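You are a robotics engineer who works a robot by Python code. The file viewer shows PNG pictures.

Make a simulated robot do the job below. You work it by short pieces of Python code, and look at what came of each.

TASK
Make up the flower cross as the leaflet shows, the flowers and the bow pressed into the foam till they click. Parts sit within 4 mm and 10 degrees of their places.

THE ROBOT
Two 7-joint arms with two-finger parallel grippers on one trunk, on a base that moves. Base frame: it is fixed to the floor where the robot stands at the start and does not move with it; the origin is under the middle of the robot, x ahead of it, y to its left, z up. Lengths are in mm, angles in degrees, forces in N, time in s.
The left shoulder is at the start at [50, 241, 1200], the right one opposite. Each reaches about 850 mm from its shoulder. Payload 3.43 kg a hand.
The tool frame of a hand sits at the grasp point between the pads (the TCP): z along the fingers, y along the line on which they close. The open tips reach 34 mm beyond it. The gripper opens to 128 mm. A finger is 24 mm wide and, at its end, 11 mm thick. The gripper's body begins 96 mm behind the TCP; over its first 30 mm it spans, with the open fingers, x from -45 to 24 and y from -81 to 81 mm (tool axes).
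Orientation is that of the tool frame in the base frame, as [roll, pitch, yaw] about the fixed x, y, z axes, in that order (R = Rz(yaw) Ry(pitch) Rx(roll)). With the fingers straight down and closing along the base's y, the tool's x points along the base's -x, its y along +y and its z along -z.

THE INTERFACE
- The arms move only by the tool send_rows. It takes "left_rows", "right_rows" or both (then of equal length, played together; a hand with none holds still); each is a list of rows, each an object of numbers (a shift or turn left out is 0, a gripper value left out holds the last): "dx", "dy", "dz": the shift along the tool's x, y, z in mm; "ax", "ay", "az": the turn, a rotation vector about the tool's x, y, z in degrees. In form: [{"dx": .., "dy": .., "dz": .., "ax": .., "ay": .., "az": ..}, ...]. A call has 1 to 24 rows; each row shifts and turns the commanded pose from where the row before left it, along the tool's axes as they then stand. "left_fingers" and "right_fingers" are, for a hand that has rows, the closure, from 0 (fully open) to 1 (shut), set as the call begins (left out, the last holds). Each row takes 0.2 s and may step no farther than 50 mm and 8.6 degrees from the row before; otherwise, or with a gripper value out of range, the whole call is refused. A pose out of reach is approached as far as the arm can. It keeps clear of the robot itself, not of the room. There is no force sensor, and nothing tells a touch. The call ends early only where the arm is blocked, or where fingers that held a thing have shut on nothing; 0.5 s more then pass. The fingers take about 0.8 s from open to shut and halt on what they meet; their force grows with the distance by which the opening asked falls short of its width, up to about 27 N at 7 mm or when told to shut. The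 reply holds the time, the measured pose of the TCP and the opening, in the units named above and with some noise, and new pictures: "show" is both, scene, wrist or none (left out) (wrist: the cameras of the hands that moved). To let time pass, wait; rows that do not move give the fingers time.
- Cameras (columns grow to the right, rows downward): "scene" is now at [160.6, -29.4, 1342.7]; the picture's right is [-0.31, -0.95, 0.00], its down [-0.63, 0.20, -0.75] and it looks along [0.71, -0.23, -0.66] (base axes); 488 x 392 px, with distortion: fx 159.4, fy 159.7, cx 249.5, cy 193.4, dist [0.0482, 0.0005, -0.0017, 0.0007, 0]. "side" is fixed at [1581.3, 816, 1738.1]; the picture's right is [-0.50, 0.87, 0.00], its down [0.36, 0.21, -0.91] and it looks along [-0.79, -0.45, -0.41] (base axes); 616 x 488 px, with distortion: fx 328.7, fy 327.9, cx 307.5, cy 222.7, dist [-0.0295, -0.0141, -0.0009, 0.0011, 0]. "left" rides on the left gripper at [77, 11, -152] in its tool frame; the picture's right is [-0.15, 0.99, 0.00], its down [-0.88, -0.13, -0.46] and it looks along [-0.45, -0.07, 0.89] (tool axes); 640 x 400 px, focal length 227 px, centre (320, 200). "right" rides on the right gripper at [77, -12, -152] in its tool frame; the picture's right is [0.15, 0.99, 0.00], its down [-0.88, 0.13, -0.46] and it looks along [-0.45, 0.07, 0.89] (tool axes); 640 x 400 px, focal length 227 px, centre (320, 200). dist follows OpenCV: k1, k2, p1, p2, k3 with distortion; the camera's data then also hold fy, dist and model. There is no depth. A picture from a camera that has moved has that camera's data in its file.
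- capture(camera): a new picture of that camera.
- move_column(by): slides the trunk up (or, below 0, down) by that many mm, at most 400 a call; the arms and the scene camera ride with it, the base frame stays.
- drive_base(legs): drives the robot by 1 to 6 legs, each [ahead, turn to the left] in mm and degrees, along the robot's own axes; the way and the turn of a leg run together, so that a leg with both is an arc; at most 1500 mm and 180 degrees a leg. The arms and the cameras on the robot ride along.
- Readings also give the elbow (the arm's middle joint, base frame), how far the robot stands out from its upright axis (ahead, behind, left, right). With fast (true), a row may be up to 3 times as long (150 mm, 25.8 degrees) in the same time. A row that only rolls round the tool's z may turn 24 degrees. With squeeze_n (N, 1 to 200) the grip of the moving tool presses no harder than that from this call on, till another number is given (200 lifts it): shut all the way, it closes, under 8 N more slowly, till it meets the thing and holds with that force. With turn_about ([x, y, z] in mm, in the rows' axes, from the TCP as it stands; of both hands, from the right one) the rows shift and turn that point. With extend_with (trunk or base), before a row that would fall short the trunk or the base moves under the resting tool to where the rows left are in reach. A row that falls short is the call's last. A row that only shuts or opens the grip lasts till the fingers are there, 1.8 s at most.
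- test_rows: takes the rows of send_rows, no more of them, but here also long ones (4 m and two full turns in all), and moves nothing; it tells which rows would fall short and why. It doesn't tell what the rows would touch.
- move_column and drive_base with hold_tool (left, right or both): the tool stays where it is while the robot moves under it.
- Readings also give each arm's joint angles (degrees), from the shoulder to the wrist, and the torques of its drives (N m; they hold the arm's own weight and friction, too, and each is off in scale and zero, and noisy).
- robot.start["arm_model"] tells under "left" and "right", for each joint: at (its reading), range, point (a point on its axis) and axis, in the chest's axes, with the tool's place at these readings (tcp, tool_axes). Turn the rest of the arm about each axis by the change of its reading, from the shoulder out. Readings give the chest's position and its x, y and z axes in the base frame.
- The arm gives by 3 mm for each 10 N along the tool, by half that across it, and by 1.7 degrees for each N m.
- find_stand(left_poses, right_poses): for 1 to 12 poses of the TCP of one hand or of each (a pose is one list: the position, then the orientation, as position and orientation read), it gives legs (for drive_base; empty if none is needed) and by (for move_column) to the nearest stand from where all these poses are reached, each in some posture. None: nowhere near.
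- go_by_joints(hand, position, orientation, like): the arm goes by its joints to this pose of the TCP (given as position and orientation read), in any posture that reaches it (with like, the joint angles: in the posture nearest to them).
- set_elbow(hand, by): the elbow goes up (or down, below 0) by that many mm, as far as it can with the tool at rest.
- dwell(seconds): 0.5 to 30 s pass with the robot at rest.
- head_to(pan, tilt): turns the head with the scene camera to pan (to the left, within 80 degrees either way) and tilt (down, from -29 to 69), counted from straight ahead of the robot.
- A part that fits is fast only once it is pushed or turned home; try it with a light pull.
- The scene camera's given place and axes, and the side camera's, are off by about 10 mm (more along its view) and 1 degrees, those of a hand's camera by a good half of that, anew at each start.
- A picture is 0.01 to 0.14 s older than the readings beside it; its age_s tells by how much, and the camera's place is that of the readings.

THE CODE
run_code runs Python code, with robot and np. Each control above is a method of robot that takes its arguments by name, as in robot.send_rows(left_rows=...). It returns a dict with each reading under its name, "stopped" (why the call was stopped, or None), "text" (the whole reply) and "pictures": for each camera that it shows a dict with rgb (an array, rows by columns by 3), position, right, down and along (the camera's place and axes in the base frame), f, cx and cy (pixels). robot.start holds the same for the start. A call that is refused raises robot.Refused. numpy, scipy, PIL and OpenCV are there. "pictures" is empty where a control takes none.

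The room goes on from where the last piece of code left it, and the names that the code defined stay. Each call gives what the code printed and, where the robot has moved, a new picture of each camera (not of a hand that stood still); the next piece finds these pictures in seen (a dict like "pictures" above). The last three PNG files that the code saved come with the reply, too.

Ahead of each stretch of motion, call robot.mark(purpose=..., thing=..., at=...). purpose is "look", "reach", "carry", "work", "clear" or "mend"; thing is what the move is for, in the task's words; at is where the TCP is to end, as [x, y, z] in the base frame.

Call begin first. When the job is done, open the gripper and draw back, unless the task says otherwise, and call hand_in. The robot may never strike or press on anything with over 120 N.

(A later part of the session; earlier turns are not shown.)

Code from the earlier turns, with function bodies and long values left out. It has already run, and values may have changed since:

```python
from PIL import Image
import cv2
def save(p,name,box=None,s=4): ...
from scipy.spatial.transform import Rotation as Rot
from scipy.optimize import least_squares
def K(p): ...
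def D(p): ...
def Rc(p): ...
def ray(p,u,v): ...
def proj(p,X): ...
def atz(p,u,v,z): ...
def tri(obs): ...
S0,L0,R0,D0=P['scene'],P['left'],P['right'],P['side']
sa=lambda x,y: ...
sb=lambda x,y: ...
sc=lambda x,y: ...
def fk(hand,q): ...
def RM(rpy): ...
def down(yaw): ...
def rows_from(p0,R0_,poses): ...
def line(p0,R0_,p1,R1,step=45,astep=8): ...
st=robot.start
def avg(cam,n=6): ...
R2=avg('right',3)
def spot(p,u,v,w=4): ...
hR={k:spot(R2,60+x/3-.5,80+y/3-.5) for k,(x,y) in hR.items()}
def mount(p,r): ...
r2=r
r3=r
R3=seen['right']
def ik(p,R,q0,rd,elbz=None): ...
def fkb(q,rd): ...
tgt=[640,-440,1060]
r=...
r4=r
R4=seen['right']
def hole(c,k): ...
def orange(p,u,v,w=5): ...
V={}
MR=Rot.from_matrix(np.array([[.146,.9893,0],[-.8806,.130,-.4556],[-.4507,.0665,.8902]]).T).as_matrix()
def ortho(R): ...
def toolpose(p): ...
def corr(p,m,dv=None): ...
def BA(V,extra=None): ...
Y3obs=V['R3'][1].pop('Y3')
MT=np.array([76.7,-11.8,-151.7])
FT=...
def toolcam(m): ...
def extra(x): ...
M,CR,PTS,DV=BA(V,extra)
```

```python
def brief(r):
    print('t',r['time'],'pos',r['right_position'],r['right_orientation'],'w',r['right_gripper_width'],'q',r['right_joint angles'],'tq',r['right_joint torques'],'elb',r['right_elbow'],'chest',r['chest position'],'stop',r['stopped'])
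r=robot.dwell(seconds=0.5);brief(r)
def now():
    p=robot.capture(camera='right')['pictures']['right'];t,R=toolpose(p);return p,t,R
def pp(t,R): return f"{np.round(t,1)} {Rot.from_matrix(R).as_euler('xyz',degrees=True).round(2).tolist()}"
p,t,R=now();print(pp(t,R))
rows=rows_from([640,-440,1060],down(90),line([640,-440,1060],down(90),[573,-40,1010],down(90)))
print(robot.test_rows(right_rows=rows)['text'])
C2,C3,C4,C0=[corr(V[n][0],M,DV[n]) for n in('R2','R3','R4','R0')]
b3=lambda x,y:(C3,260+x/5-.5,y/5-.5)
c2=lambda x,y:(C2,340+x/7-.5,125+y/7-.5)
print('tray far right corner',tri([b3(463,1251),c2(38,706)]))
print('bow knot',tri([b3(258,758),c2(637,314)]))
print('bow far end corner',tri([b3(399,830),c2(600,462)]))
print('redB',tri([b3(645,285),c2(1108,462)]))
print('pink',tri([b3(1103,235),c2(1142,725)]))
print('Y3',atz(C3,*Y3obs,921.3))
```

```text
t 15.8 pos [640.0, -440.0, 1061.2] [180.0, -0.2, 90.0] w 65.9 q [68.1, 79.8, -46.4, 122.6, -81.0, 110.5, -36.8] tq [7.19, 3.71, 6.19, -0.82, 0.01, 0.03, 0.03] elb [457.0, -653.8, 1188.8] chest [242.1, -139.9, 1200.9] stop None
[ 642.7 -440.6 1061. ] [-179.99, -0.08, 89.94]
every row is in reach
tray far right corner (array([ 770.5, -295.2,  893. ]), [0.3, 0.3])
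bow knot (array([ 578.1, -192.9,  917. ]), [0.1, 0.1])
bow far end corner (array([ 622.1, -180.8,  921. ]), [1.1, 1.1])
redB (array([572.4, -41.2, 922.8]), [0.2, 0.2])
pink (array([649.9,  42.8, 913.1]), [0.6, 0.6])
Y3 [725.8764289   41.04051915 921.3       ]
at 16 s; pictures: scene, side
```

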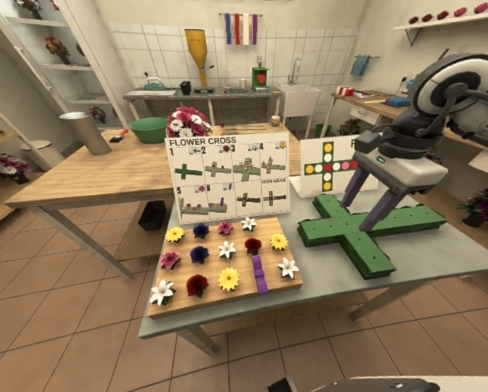

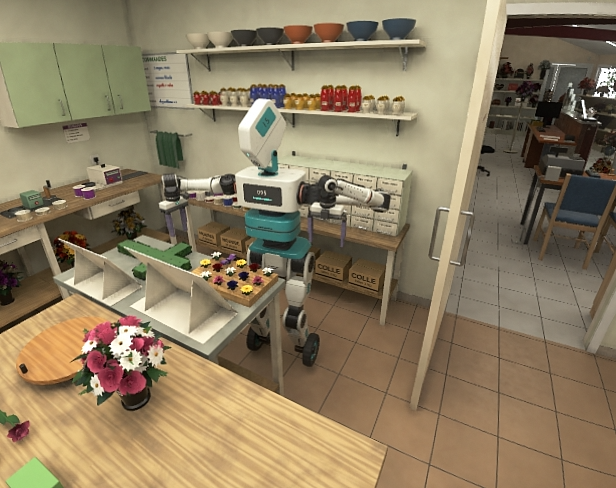

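```python
CMD=[np.array([640.,-440,1060]),90.]
def path(wps,step=44,astep=8.3,rad=35,first=None,last=None):
    """wps: list of (xyz,yaw); rounded corners; returns list of (xyz,yaw)"""
    W=[np.r_[CMD[0],CMD[1]]]+[np.r_[np.array(p,float),y] for p,y in wps]
    dense=[W[0]]
    def seg(a,b,n=60): return [a+(b-a)*s for s in np.linspace(0,1,n)[1:]]
    cur=W[0]
    for i in range(1,len(W)-1):
        la=np.linalg.norm((W[i]-W[i-1])[:3]);lb=np.linalg.norm((W[i+1]-W[i])[:3])
        a=W[i]+(W[i-1]-W[i])*min(rad/la,.5);b=W[i]+(W[i+1]-W[i])*min(1.5*rad/lb,.5)
        dense+=seg(cur,a);dense+=[(1-s)**2*a+2*s*(1-s)*W[i]+s*s*b for s in np.linspace(0,1,30)[1:]];cur=b
    dense+=seg(cur,W[-1]);dense=np.array(dense)
    d=np.diff(dense,axis=0);ds=np.linalg.norm(d[:,:3],axis=1);s=np.cumsum(ds)-ds/2
    v=np.full(len(ds),float(step))
    v=np.minimum(v,(first or 22)+0.45*s);v=np.minimum(v,(last or 16)+0.45*(ds.sum()-s))
    c=np.r_[0,np.cumsum(np.maximum(ds/v,abs(d[:,3])/astep))];n=max(1,int(np.ceil(c[-1])))
    out=np.array([np.interp(np.linspace(0,c[-1],n+1)[1:],c,dense[:,k]) for k in range(4)]).T
    return [(o[:3],o[3]) for o in out]
def play(ps,fingers=None,test=True,quiet=False,**kw):
    assert len(ps)<=24,len(ps)
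    rows=rows_from(CMD[0],down(CMD[1]),[(p,down(y)) for p,y in ps])
    if test:
        tx=robot.test_rows(right_rows=rows)['text']
        if 'every row is in reach' not in tx: raise RuntimeError(tx)
    if fingers is not None: kw['right_fingers']=float(1-fingers/128)
    r=robot.send_rows(right_rows=rows,**kw);CMD[0]=np.array(ps[-1][0],float);CMD[1]=float(ps[-1][1])
    if not quiet: print('cmd',CMD[0].round(1),round(CMD[1],1),'rows',len(ps));brief(r)
    if r['stopped'] or 'out of reach' in r['text']: print(r['text']);raise RuntimeError('stopped')
    return r
def slot(i,j): return np.array([575.4,-117.0,893])+i*np.array([78.0,2.83,0])+(j-2)*np.array([2.78,-76.1,0])
tgt=slot(0,1)+[-2,0,97]
robot.mark(purpose='reach',thing='first red flower',at=(slot(0,1)+[0,0,42]).tolist())
r=play(path([(tgt,92)]))
R5,t,R=now();print(pp(t,R))
def overlay(p,pts,name,box=(220,90,420,290),s=6,circ=None):
    im=np.array(Image.fromarray(p['rgb']).crop(box).resize(((box[2]-box[0])*s,(box[3]-box[1])*s),Image.LANCZOS))
    f=lambda uv:(int(round((uv[0]+.5-box[0])*s)),int(round((uv[1]+.5-box[1])*s)))
    for X in pts: cv2.drawMarker(im,f(proj(p,X)[0]),(0,255,255),cv2.MARKER_CROSS,12,1)
    for c,rad in circ or []:
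        for uv in proj(p,[np.array(c)+rad*np.array([np.cos(a),np.sin(a),0]) for a in np.linspace(0,6.283,48)]): cv2.circle(im,f(uv),1,(0,255,255),-1)
    Image.fromarray(im).save(name)
C5=corr(R5,M)
overlay(C5,[slot(i,j)+[0,0,28] for i in range(3) for j in range(5)],'a.png',box=(220,60,480,280),s=5,circ=[(slot(i,j)+[0,0,30],25) for i in range(3) for j in range(5)])
L5=robot.capture(camera='left')['pictures']['left']
save(np.ascontiguousarray(np.rot90(L5['rgb'][170:330,0:230],-1)),'b.png',None,5)
```

```text
cmd [570.6 -40.9 990. ] 92.0 rows 11
t 18.5 pos [571.5, -40.5, 988.4] [-179.9, 0.3, 92.1] w 65.9 q [87.5, 6.7, -83.2, 104.5, -90.6, 97.2, 15.6] tq [13.66, -0.15, 7.03, -0.01, 0.07, 0.11, 0.0] elb [642.6, -328.4, 1190.8] chest [242.1, -140.0, 1200.4] stop None
[572.3 -40.5 990.2] [-179.97, 0.25, 92.16]
at 18 s; pictures: scene, right, side, a.png, b.png
```

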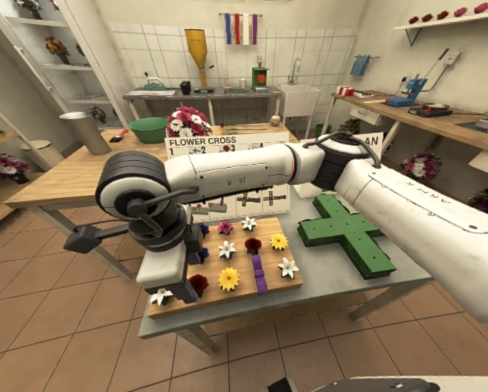

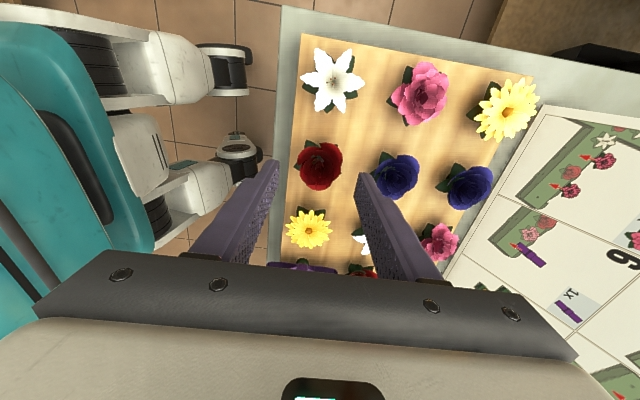

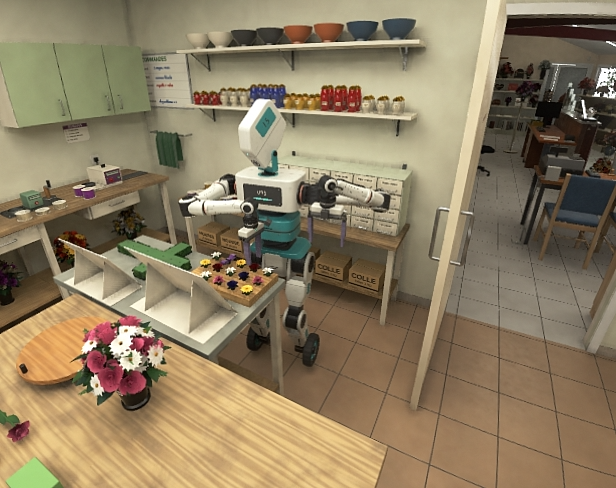

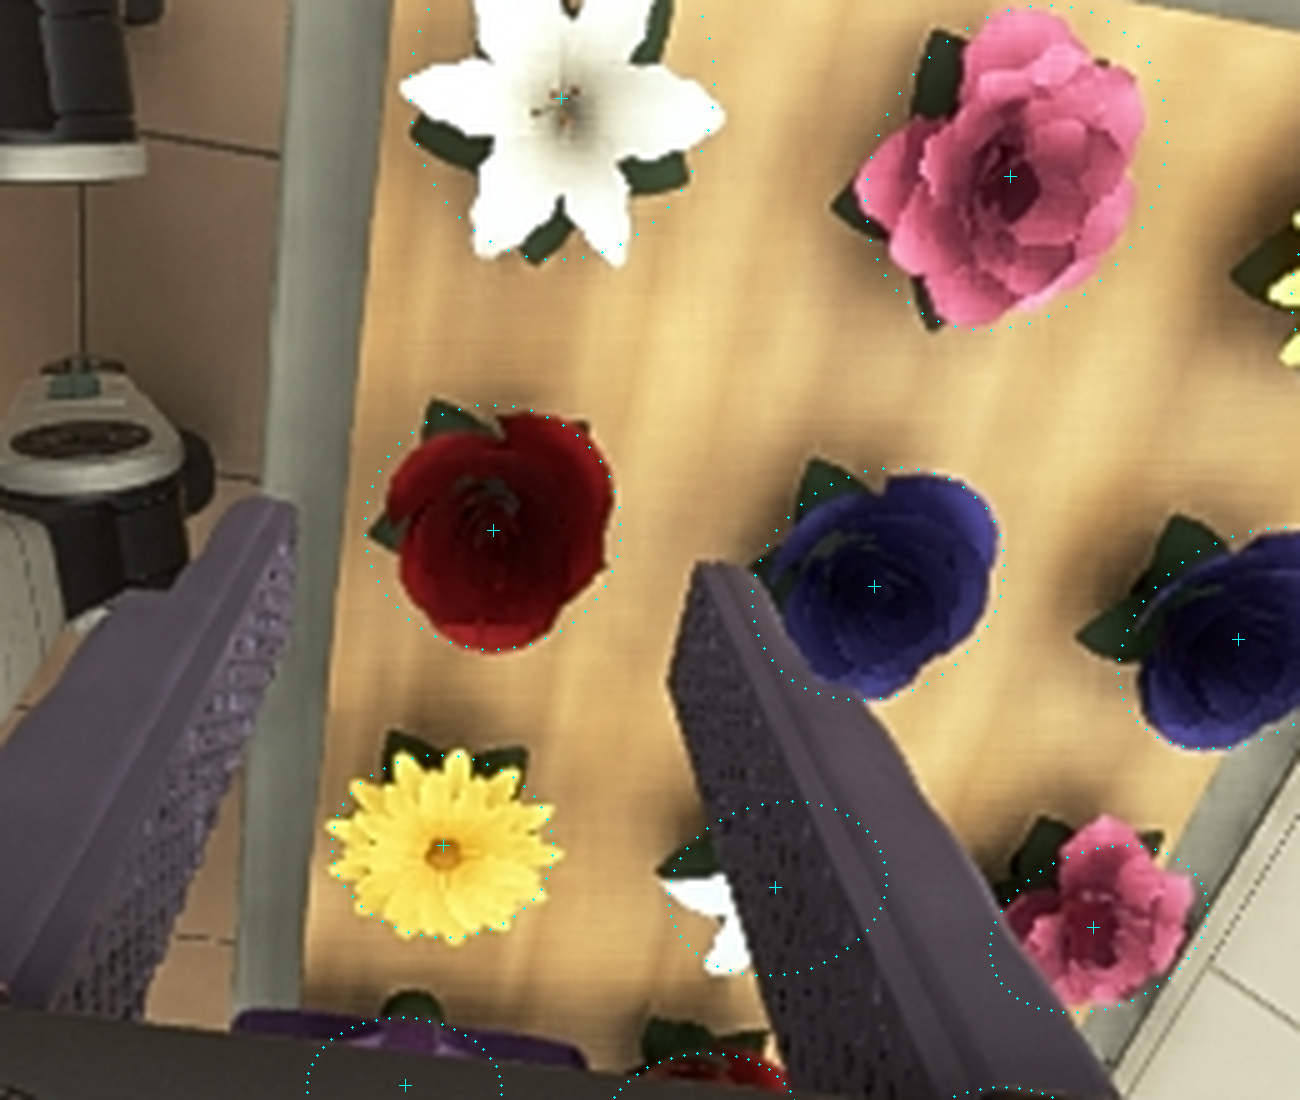

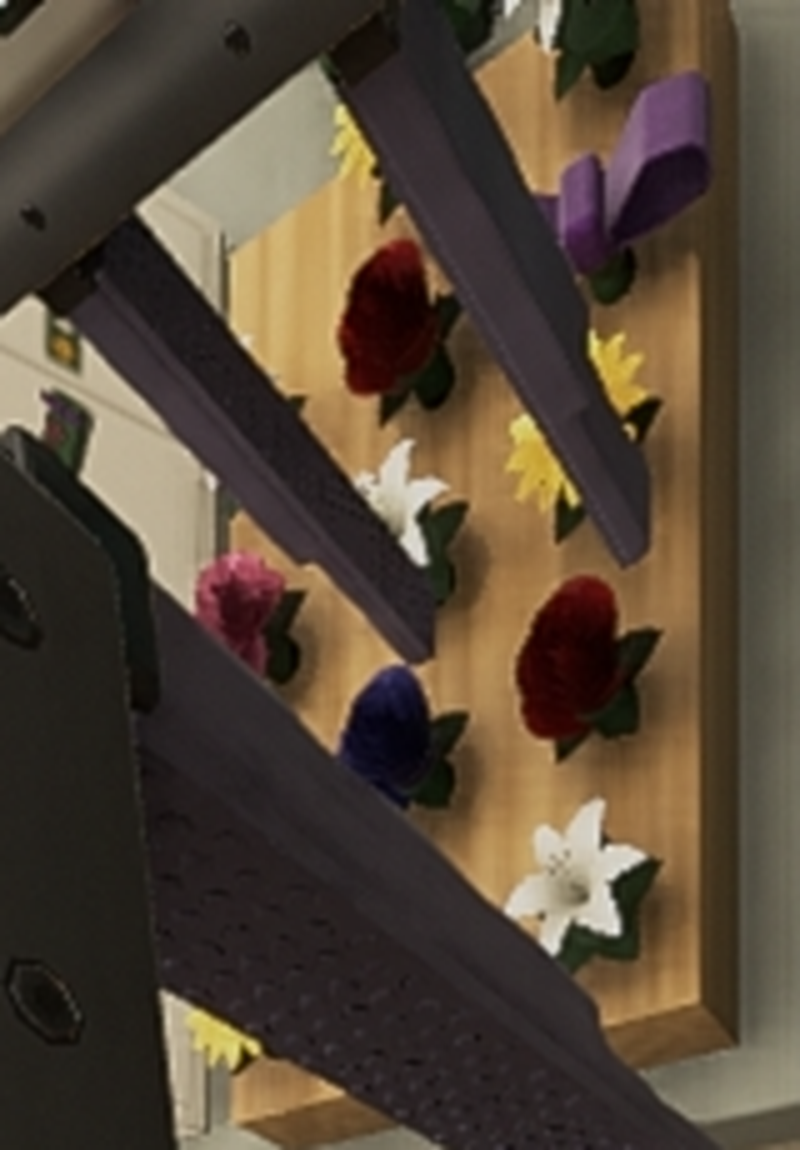

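```python
V['R3'][1]['Y3']=Y3obs
V['R5']=(R5,{'Y1':orange(R5,308,230),'Y3':orange(R5,507,111,7)})
V['R3'][1]['TFR']=(260+463/5-.5,1251/5-.5);V['R2'][1]['TFR']=(340+38/7-.5,125+706/7-.5)
M,CR,PTS,DV=BA(V,extra)
CC={n:corr(V[n][0],M,DV[n]) for n in V}
def ortho_img(p,z,x0,x1,y0,y1,s=4):
    # picture with +x up and +y to the left
    xs=np.arange(x1,x0,-1/s);ys=np.arange(y1,y0,-1/s);X,Y=np.meshgrid(xs,ys,indexing='ij')
    c=(np.stack([X,Y,np.full_like(X,z)],-1)-p['position'])@Rc(p)
    u=c[...,0]/c[...,2]*p['f']+p['cx'];v=c[...,1]/c[...,2]*p['f']+p['cy']
    return cv2.remap(p['rgb'],u.astype('f'),v.astype('f'),cv2.INTER_CUBIC)
def tiles(items,name,h=40,s=5,cols=4,rads=(25,8)):
    T=[]
    for p,c in items:
        im=ortho_img(p,c[2],c[0]-h,c[0]+h,c[1]-h,c[1]+h,s)[:2*h*s,:2*h*s].copy()
        for rr in rads: cv2.circle(im,(h*s,h*s),int(rr*s),(0,255,255),1)
        cv2.drawMarker(im,(h*s,h*s),(0,255,255),cv2.MARKER_CROSS,14,1);T.append(im)
    while len(T)%cols and len(T)>cols: T.append(np.zeros_like(T[0]))
    Image.fromarray(np.vstack([np.hstack(T[i:i+cols]) for i in range(0,len(T),cols)])).save(name)
Z=lambda h:np.array([0,0,h])
tiles([(CC['R3'],slot(0,2)+Z(30)),(CC['R5'],slot(0,2)+Z(30)),(CC['R2'],slot(0,2)+Z(30)),(CC['R5'],slot(2,0)+Z(30)),
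(CC['R3'],slot(0,1)+Z(30)),(CC['R5'],slot(0,1)+Z(30)),(CC['R5'],slot(0,0)+Z(30)),(CC['R5'],slot(0,3)+Z(0)),
(CC['R5'],slot(0,0)+Z(14)),(CC['R5'],slot(0,1)+Z(14)),(CC['R5'],slot(0,2)+Z(14)),(CC['R3'],slot(0,3)+Z(26))],'a.png')
print('tray NL',atz(CC['R5'],301,33,893),'TFR R4',atz(CC['R4'],450,31,893),'NR',atz(CC['R2'],340+305/7-.5,125+66/7-.5,893),'NL',atz(CC['R2'],340+1397/7-.5,125+420/7-.5,893))
```

```text
chi2 18.7 dof 59
mount [-3.7   1.9   7.24 -0.22 -0.49 -0.26  0.05] [0.66 0.45 0.76 0.11 0.16 0.11 0.26]
cross [ 702.9  -516.46  903.38    2.01   57.91] [0.66 0.68 1.48 0.12 0.2 ]
TFR [ 770.1 -295.4  894.7]
Y1 [ 575.6 -118.   922.4]
Y2 [ 659.  -267.1  923.5]
Y3 [725.2  39.4 923. ]
R0 [-0.23 -0.21 -0.19 -0.1   0.12 -0.02]
R2 [ 0.2  -0.14  0.09 -0.   -0.06  0.01]
R3 [ 0.19 -0.15 -0.12 -0.01 -0.02 -0.02]
R4 [-0.27  0.18  0.1   0.02  0.04 -0.  ]
R5 [-0.1   0.12 -0.05  0.03  0.01 -0.01]
tray NL [537.47192496  65.14984701 893.        ] TFR R4 [ 770.23434079 -296.18748103  893.        ] NR [ 549.34366731 -304.09126776  893.        ] NL [537.31509527  64.3444741  893.        ]
at 18 s; pictures: a.png
```

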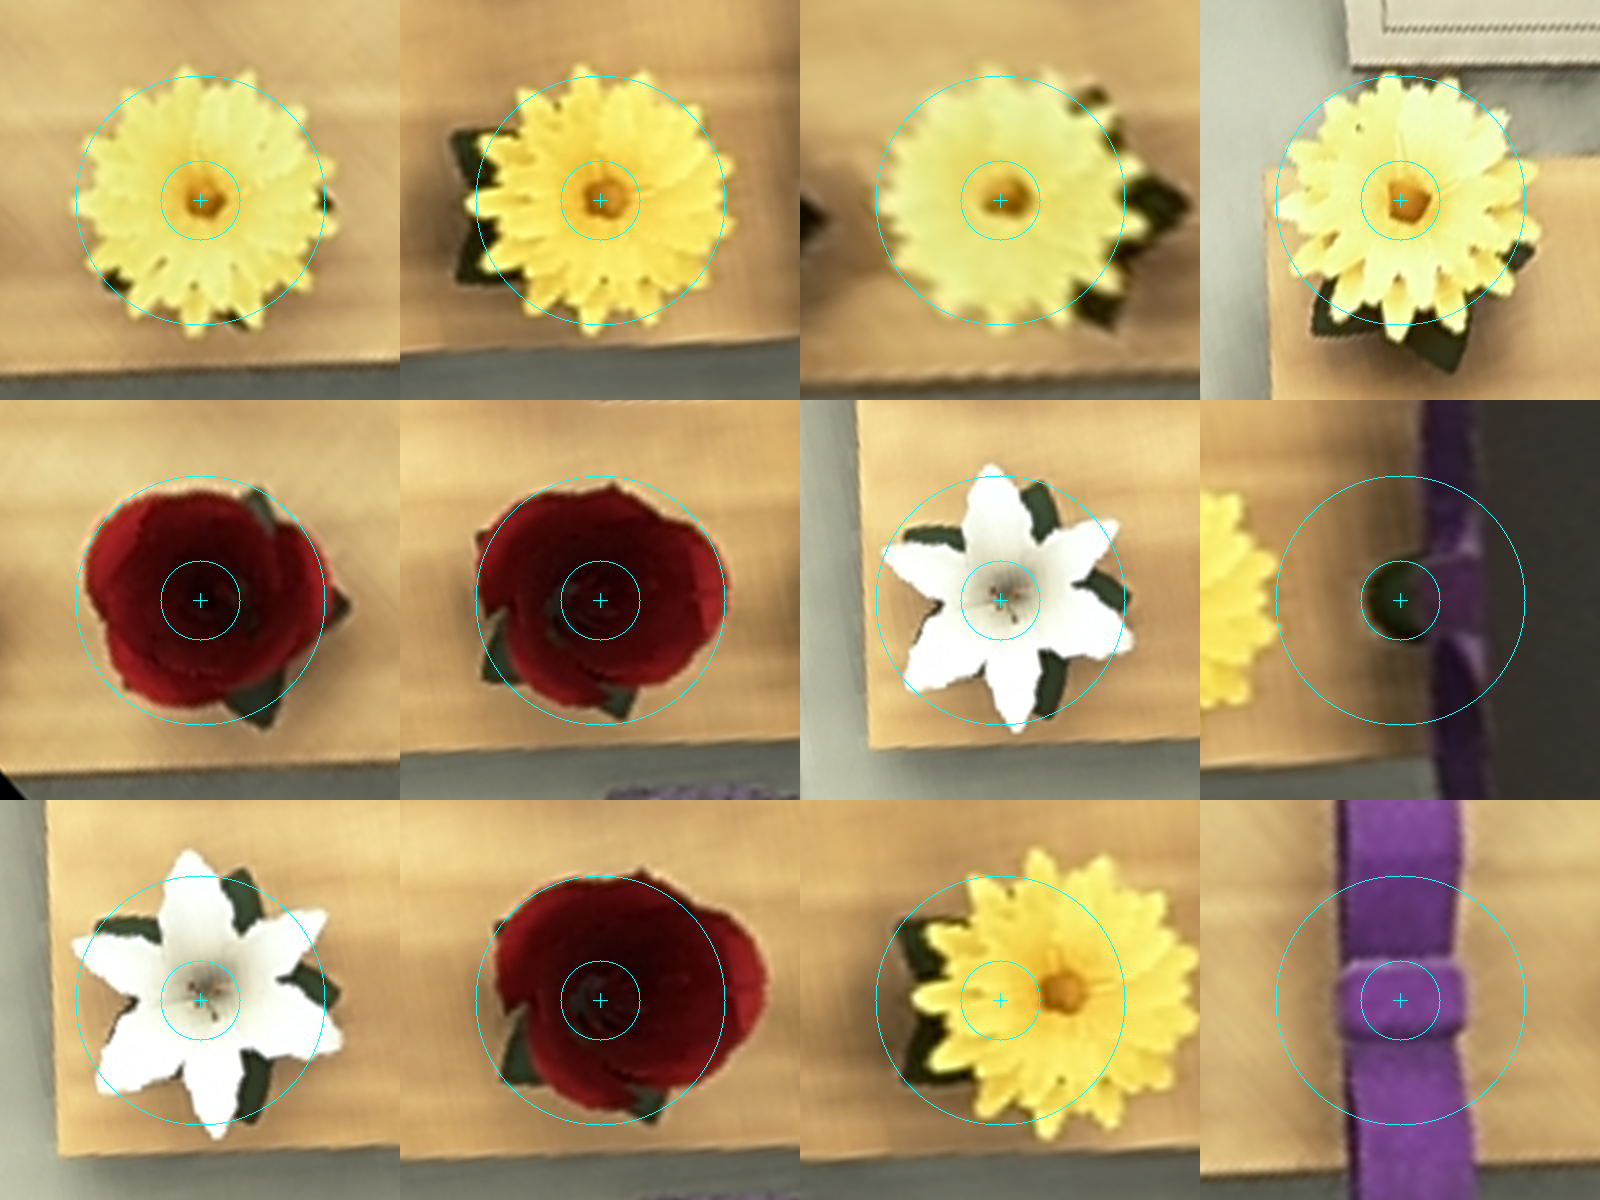

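```python
def slot(i,j): return np.array([575.5,-117.5,894.4])+i*np.array([77.7,2.7,0])+(j-2)*np.array([2.7,-76.0,0])
def aim(target,t): return CMD[0]+np.array(target)-t
g=slot(0,1)+Z(41.5)
robot.mark(purpose='reach',thing='first red flower',at=g.tolist())
r=play(path([(aim(g,t),92)]))
Ra,t,R=now();print(pp(t,R),g)
def grip(w,n=1,**kw):
    r=robot.send_rows(right_rows=[{'dz':0}]*n,right_fingers=float(1-w/128),**kw);brief(r);return r
r=grip(0,squeeze_n=20)
Rb,t,R=now();print(pp(t,R))
def pair(ps,name,box=(240,130,400,280),s=5):
    Image.fromarray(np.hstack([np.array(Image.fromarray(p['rgb']).crop(box).resize(((box[2]-box[0])*s,(box[3]-box[1])*s),Image.LANCZOS)) for p in ps])).save(name)
pair([Ra,Rb],'a.png')
def leftview(name,box=(0,170,230,330),s=5):
    L=robot.capture(camera='left')['pictures']['left']
    save(np.ascontiguousarray(np.rot90(L['rgb'][box[1]:box[3],box[0]:box[2]],-1)),name,None,s);return L
Lb=leftview('b.png',(50,170,200,290),8)
```

```text
cmd [571.1 -41.9 935.7] 92.0 rows 3
t 19.4 pos [571.9, -41.5, 935.7] [180.0, 0.2, 92.1] w 65.9 q [82.7, 7.5, -88.4, 104.7, -96.7, 92.6, 14.9] tq [12.88, -0.29, 6.9, 0.46, -0.06, -0.05, 0.01] elb [641.7, -334.0, 1163.0] chest [242.2, -140.0, 1200.4] stop None
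[572.1 -41.4 936.6] [-179.91, 0.14, 92.14] [572.8 -41.5 935.9]
t 20.7 pos [571.9, -41.5, 935.6] [180.0, 0.2, 92.1] w 46.5 q [82.7, 7.5, -88.4, 104.7, -96.7, 92.6, 14.9] tq [13.28, -0.61, 7.15, 0.54, -0.01, 0.03, 0.02] elb [641.7, -334.0, 1163.0] chest [242.1, -140.0, 1200.4] stop None
[572.2 -41.4 936.5] [-179.92, 0.14, 92.13]
at 21 s; pictures: scene, right, side, a.png, b.png
```

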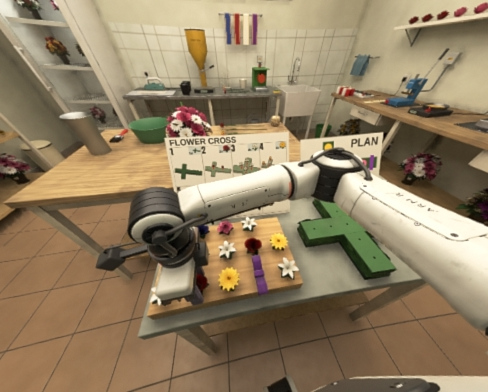

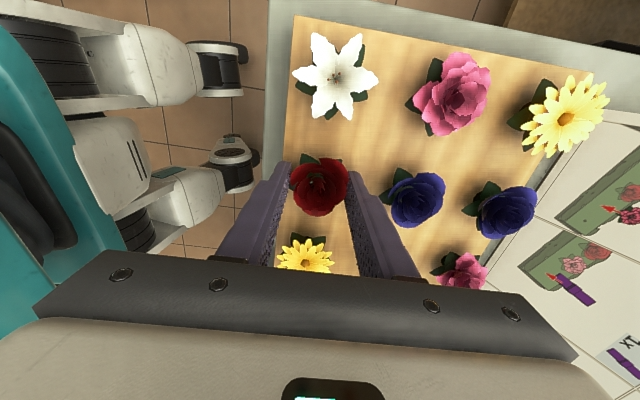

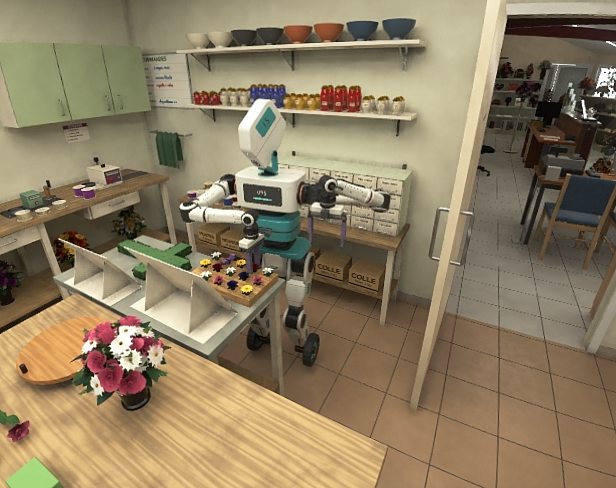

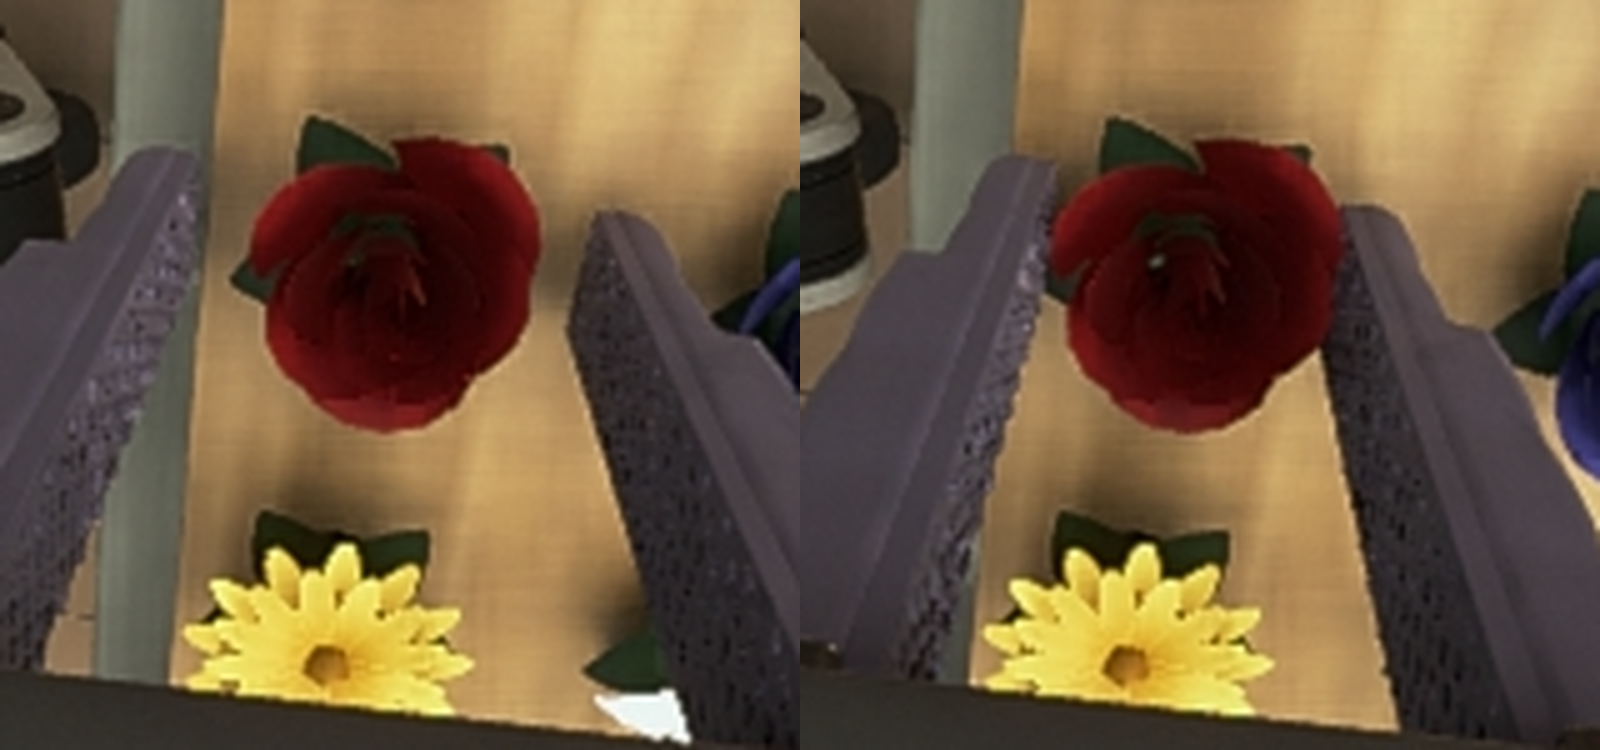

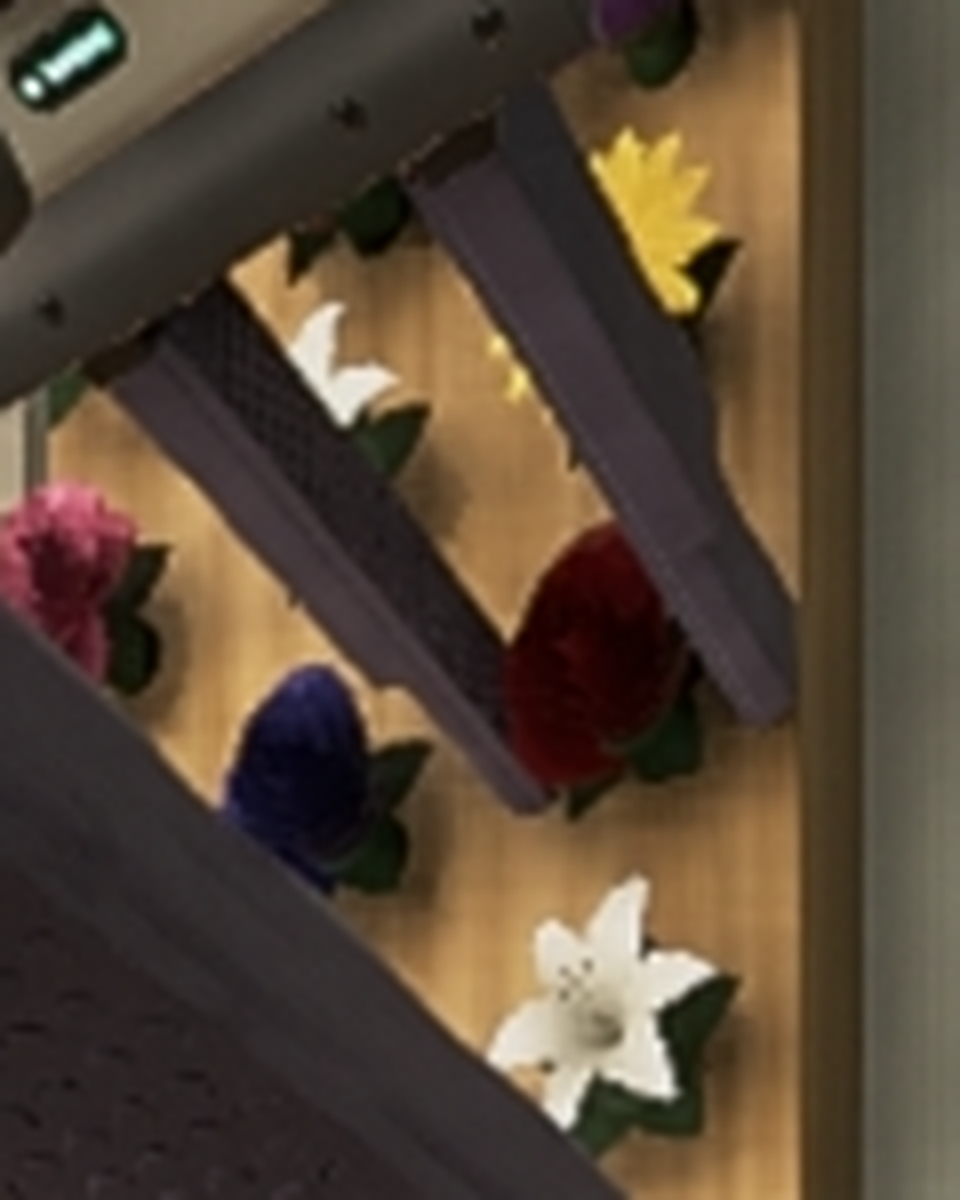

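```python
off=R.T@(slot(0,1)-t);print('collar base in tool',off)
robot.mark(purpose='carry',thing='first red flower',at=(hole(CR,(3,0))+Z(42)).tolist())
r=play(path([(CMD[0]+Z(72),92)],first=14))
Rc1,t,R=now();print(pp(t,R))
pair([Rb,Rc1],'a.png')
Lc=leftview('b.png',(30,170,200,310),8)
```

```text
collar base in tool [-0.04318843  0.61940786 42.06555767]
cmd [ 571.1  -41.9 1007.7] 92.0 rows 4
t 22.0 pos [572.7, -42.6, 1008.1] [-180.0, 0.0, 92.1] w 46.6 q [89.3, 6.9, -81.3, 104.4, -88.5, 98.6, 15.5] tq [13.11, -0.6, 6.87, -0.47, 0.02, 0.08, 0.05] elb [641.9, -331.8, 1202.4] chest [242.1, -140.0, 1200.4] stop None
[ 572.5  -41.3 1008. ] [-179.89, 0.14, 92.06]
at 22 s; pictures: scene, right, side, a.png, b.png
```

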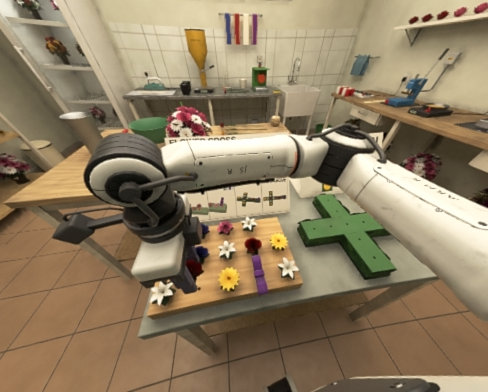

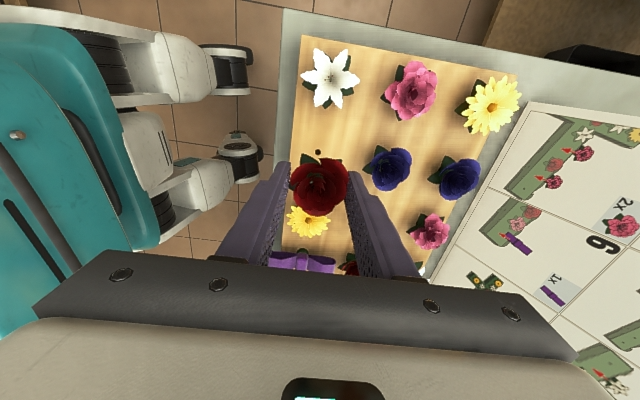

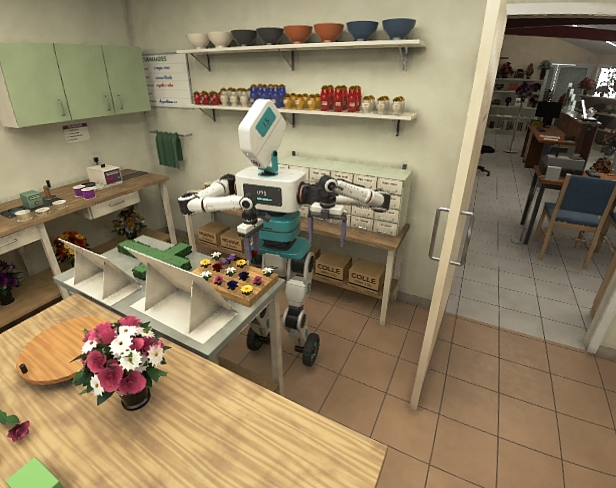

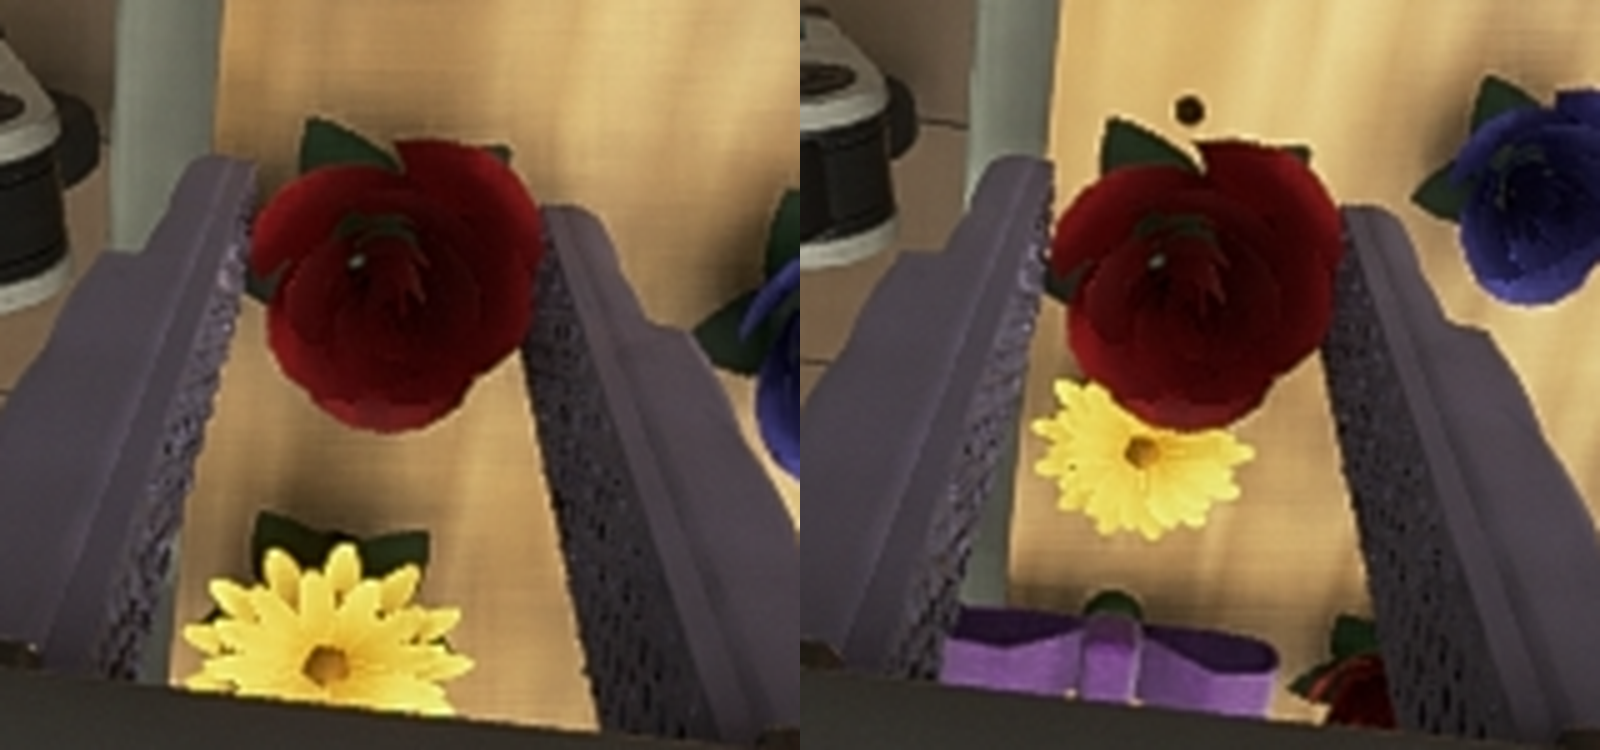

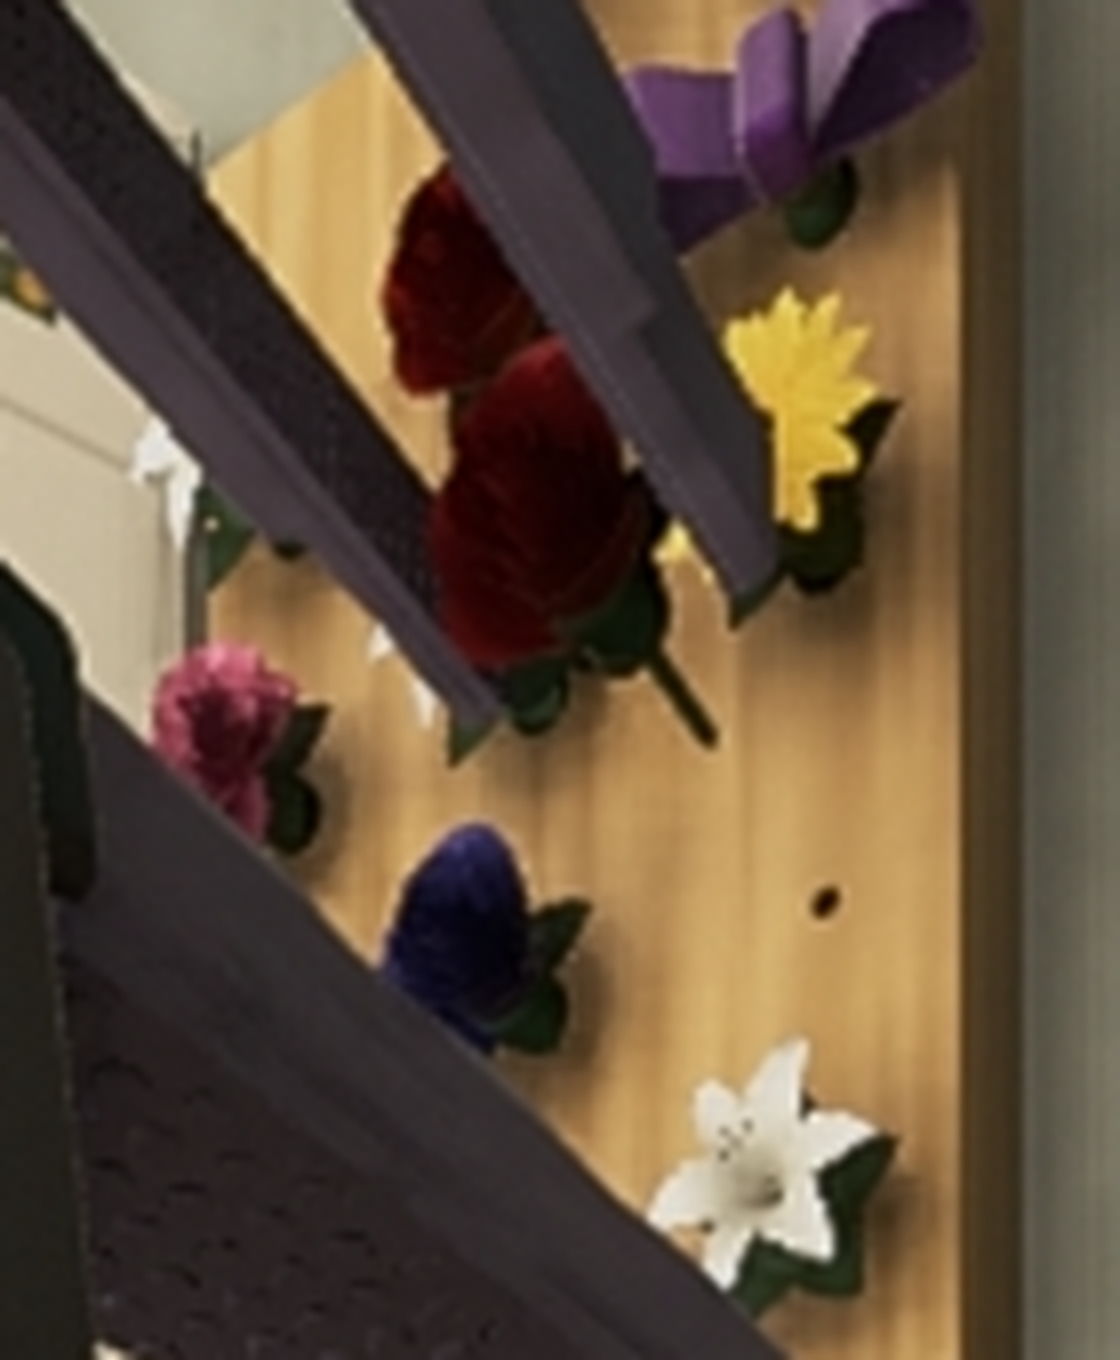

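```python
def dark(p,u,v,rad):
    g=p['rgb'][:,:,1].astype(float);w=int(np.ceil(rad))+1
    for _ in range(4):
        x,y=int(round(u)),int(round(v));a=g[y-w:y+w+1,x-w:x+w+1];Y,X=np.mgrid[y-w:y+w+1,x-w:x+w+1]
        if a.shape!=X.shape: return None
        d=np.hypot(X-u,Y-v);ring=a[(d>rad-1)&(d<=rad+.3)];bg=np.median(ring)
        m=np.clip(bg*.9-a,0,None)*(d<=rad)
        if m.sum()<50: return None
        u,v=(m*X).sum()/m.sum(),(m*Y).sum()/m.sum()
    if ring.min()<.7*bg or ring.max()>1.3*bg: return None
    return float(u),float(v)
def findhole(p,X,r_mm=2.5):
    c=corr(p,M);u,v=proj(c,X)[0]
    if not(8<u<632 and 8<v<262): return None
    depth=(X-c['position'])@c['along'];uv=dark(p,u,v,r_mm*227/depth+2.2)
    if uv is None or np.hypot(uv[0]-u,uv[1]-v)>5: return None
    return uv,atz(c,*uv,X[2])
uv,X=findhole(Rc1,slot(0,1));print(uv,X,slot(0,1))
V['c1']=(Rc1,{'Y1':orange(Rc1,308,220),'Y3':orange(Rc1,489,106,7)})
V['b1']=(Rb,{'Y1':orange(Rb,305,262,7),'Y3':orange(Rb,565,119,9)})
uvL=lambda x,y:(30+y/8-.5,310-x/8-.5)
H=atz(Lc,*uvL(825,902),894.4);o,d=ray(Lc,*uvL(712,742));s=((H-o)[:2]@d[:2])/(d[:2]@d[:2]);print(H,o+s*d,'pick len',894.4+71.5-(o+s*d)[2])
h=hole(CR,(3,0))
r=play(path([(CMD[0]+[30,-200,12],92),(h+Z(114)-[2,0,0],92)]))
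Rd,t,R=now();print(pp(t,R),h)
HK=[(i,0) for i in range(-2,6)]+[(0,j) for j in(-2,-1,1,2)]
def holes(p):
    o={}
    for k in HK:
        f=findhole(p,hole(CR,k))
        if f: o[k]=f[0];print(k,(f[1]-hole(CR,k)).round(2)[:2],end='; ')
    print();return o
V['d1']=(Rd,holes(Rd))
pair([Rc1,Rd],'a.png')
```

```text
(317.45832419390223, 151.74851941215184) [571.57527936 -40.7374827  894.4       ] [572.8 -41.5 894.4]
[574.6907708  -49.72879139 894.4       ] [575.0912202  -49.46137386 941.16731613] pick len 24.73268387272367
cmd [ 707.  -690.1 1017.4] 92.0 rows 17
t 25.9 pos [707.1, -689.2, 1017.0] [180.0, 0.3, 92.2] w 46.6 q [75.7, 89.5, -65.7, 79.5, -92.2, 99.9, -92.2] tq [6.44, 4.03, 6.82, 0.24, -0.09, -0.03, 0.06] elb [411.4, -667.1, 1202.8] chest [242.1, -140.0, 1200.4] stop None
[ 708.7 -689.4 1017.5] [-179.96, 0.22, 92.29] [ 709.00609053 -690.08266238  903.38269398]
(2, 0) [-0.62 -1.16]; (3, 0) [-0.46 -0.74]; (5, 0) [-0.18 -0.33];
at 26 s; pictures: scene, right, side, a.png
```

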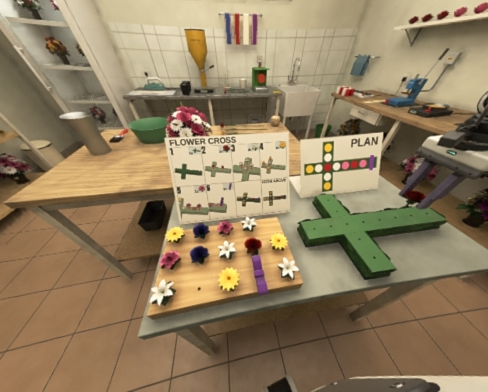

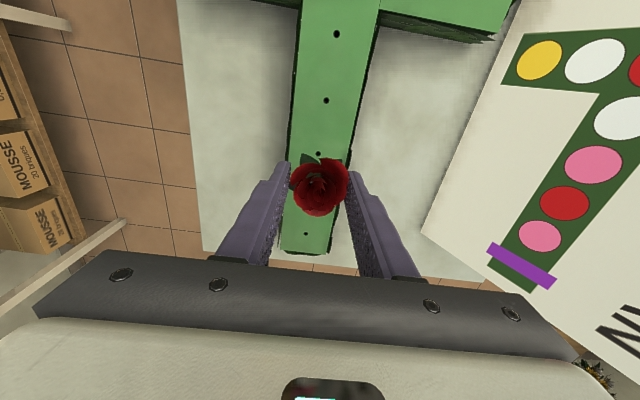

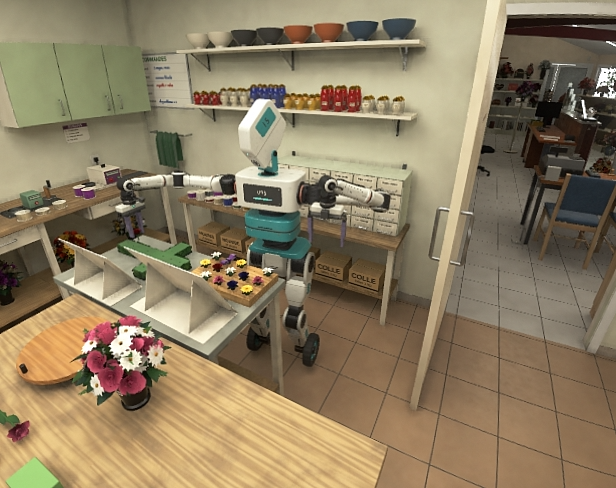

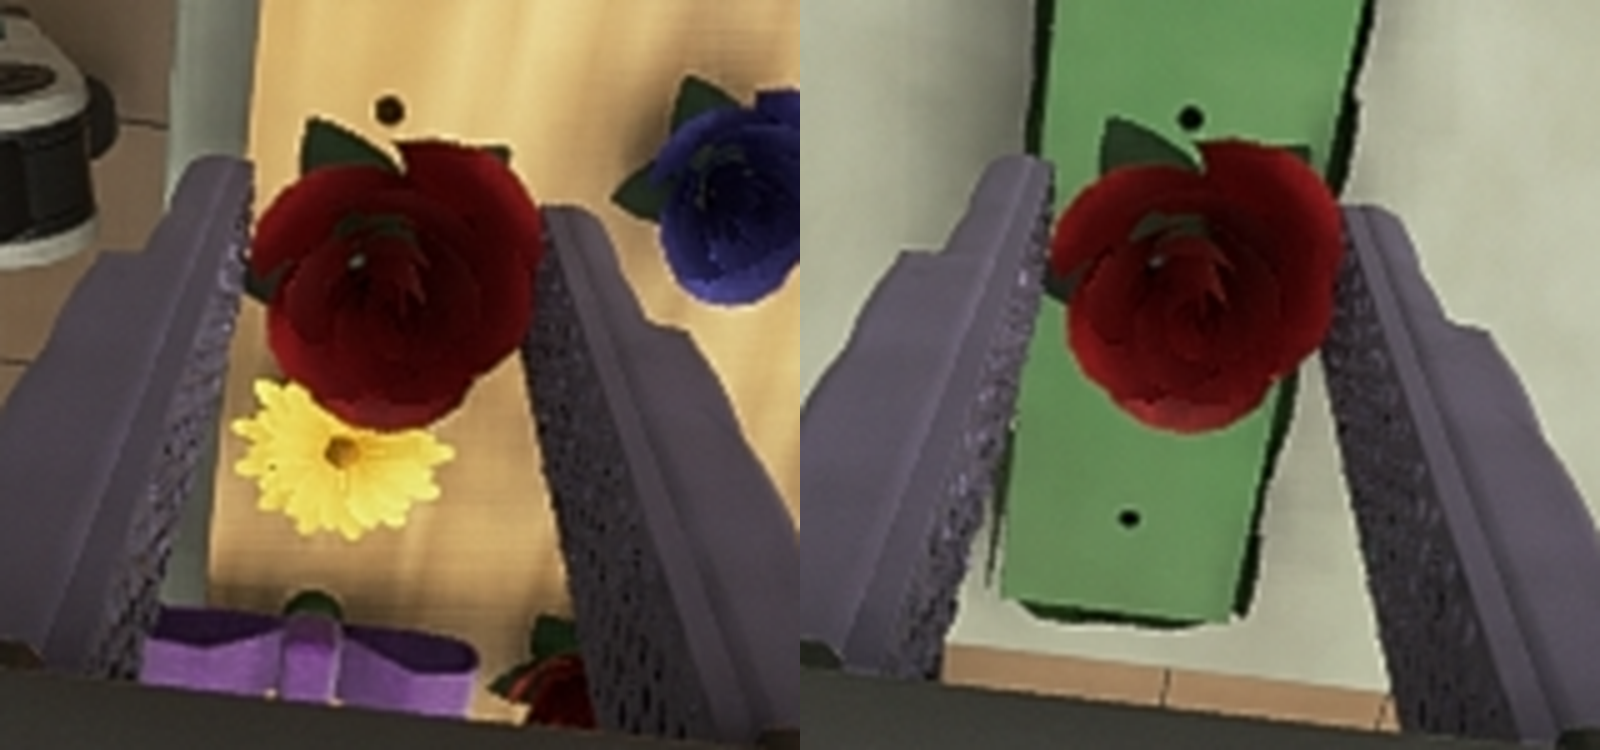

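```python
V['d1'][1][(1,0)]=dark(Rd,336,33,7)
M,CR,PTS,DV=BA(V,extra)
uv,XT=findhole(Rc1,slot(0,1)*[1,1,0]+Z(PTS['TFR'][2]));tb,RB=toolpose(Rb);off=RB.T@(XT-tb);print('tray hole',XT,'off',off)
holes(Rd)
print(findhole(Rd,hole(CR,(3,0))),hole(CR,(3,0)))
```

```text
chi2 84.6 dof 75
mount [-4.2   2.16  6.9  -0.16 -0.31 -0.23  0.08] [0.55 0.41 0.71 0.1  0.12 0.07 0.21]
cross [ 702.71 -516.98  901.21    2.01   58.15] [0.42 0.42 0.98 0.08 0.11]
TFR [ 769.9 -295.3  892.6]
Y1 [ 575.1 -117.3  920.8]
Y2 [ 658.5 -266.9  922. ]
Y3 [724.2  39.7 922.7]
R0 [-0.74 -0.17  0.27 -0.02  0.16 -0.06]
R2 [ 0.17 -0.15 -0.    0.03 -0.05  0.01]
R3 [ 0.11 -0.03 -0.4  -0.01  0.04 -0.  ]
R4 [-0.46  0.11 -0.02  0.01  0.09 -0.  ]
R5 [-0.31  0.28 -0.77  0.1   0.08 -0.04]
c1 [-0.06 -0.32  1.29 -0.18 -0.01  0.15]
b1 [ 0.45  0.07 -0.36  0.1  -0.09 -0.09]
d1 [ 0.16  0.06  0.23 -0.   -0.03 -0.04]
tray hole [571.59514397 -40.96535868 892.61497338] off [ 0.54009743 -0.56217838 43.85090665]
(2, 0) [-0.39 -0.02]; (3, 0) [-0.25  0.15]; (5, 0) [-0.02  0.33]; 
((317.6909267345949, 153.29112081513827), array([ 708.59291195, -691.17622562,  901.20694318])) [ 708.84427417 -691.32800622  901.20694318]
at 26 s; pictures: none, as the robot has not moved
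```

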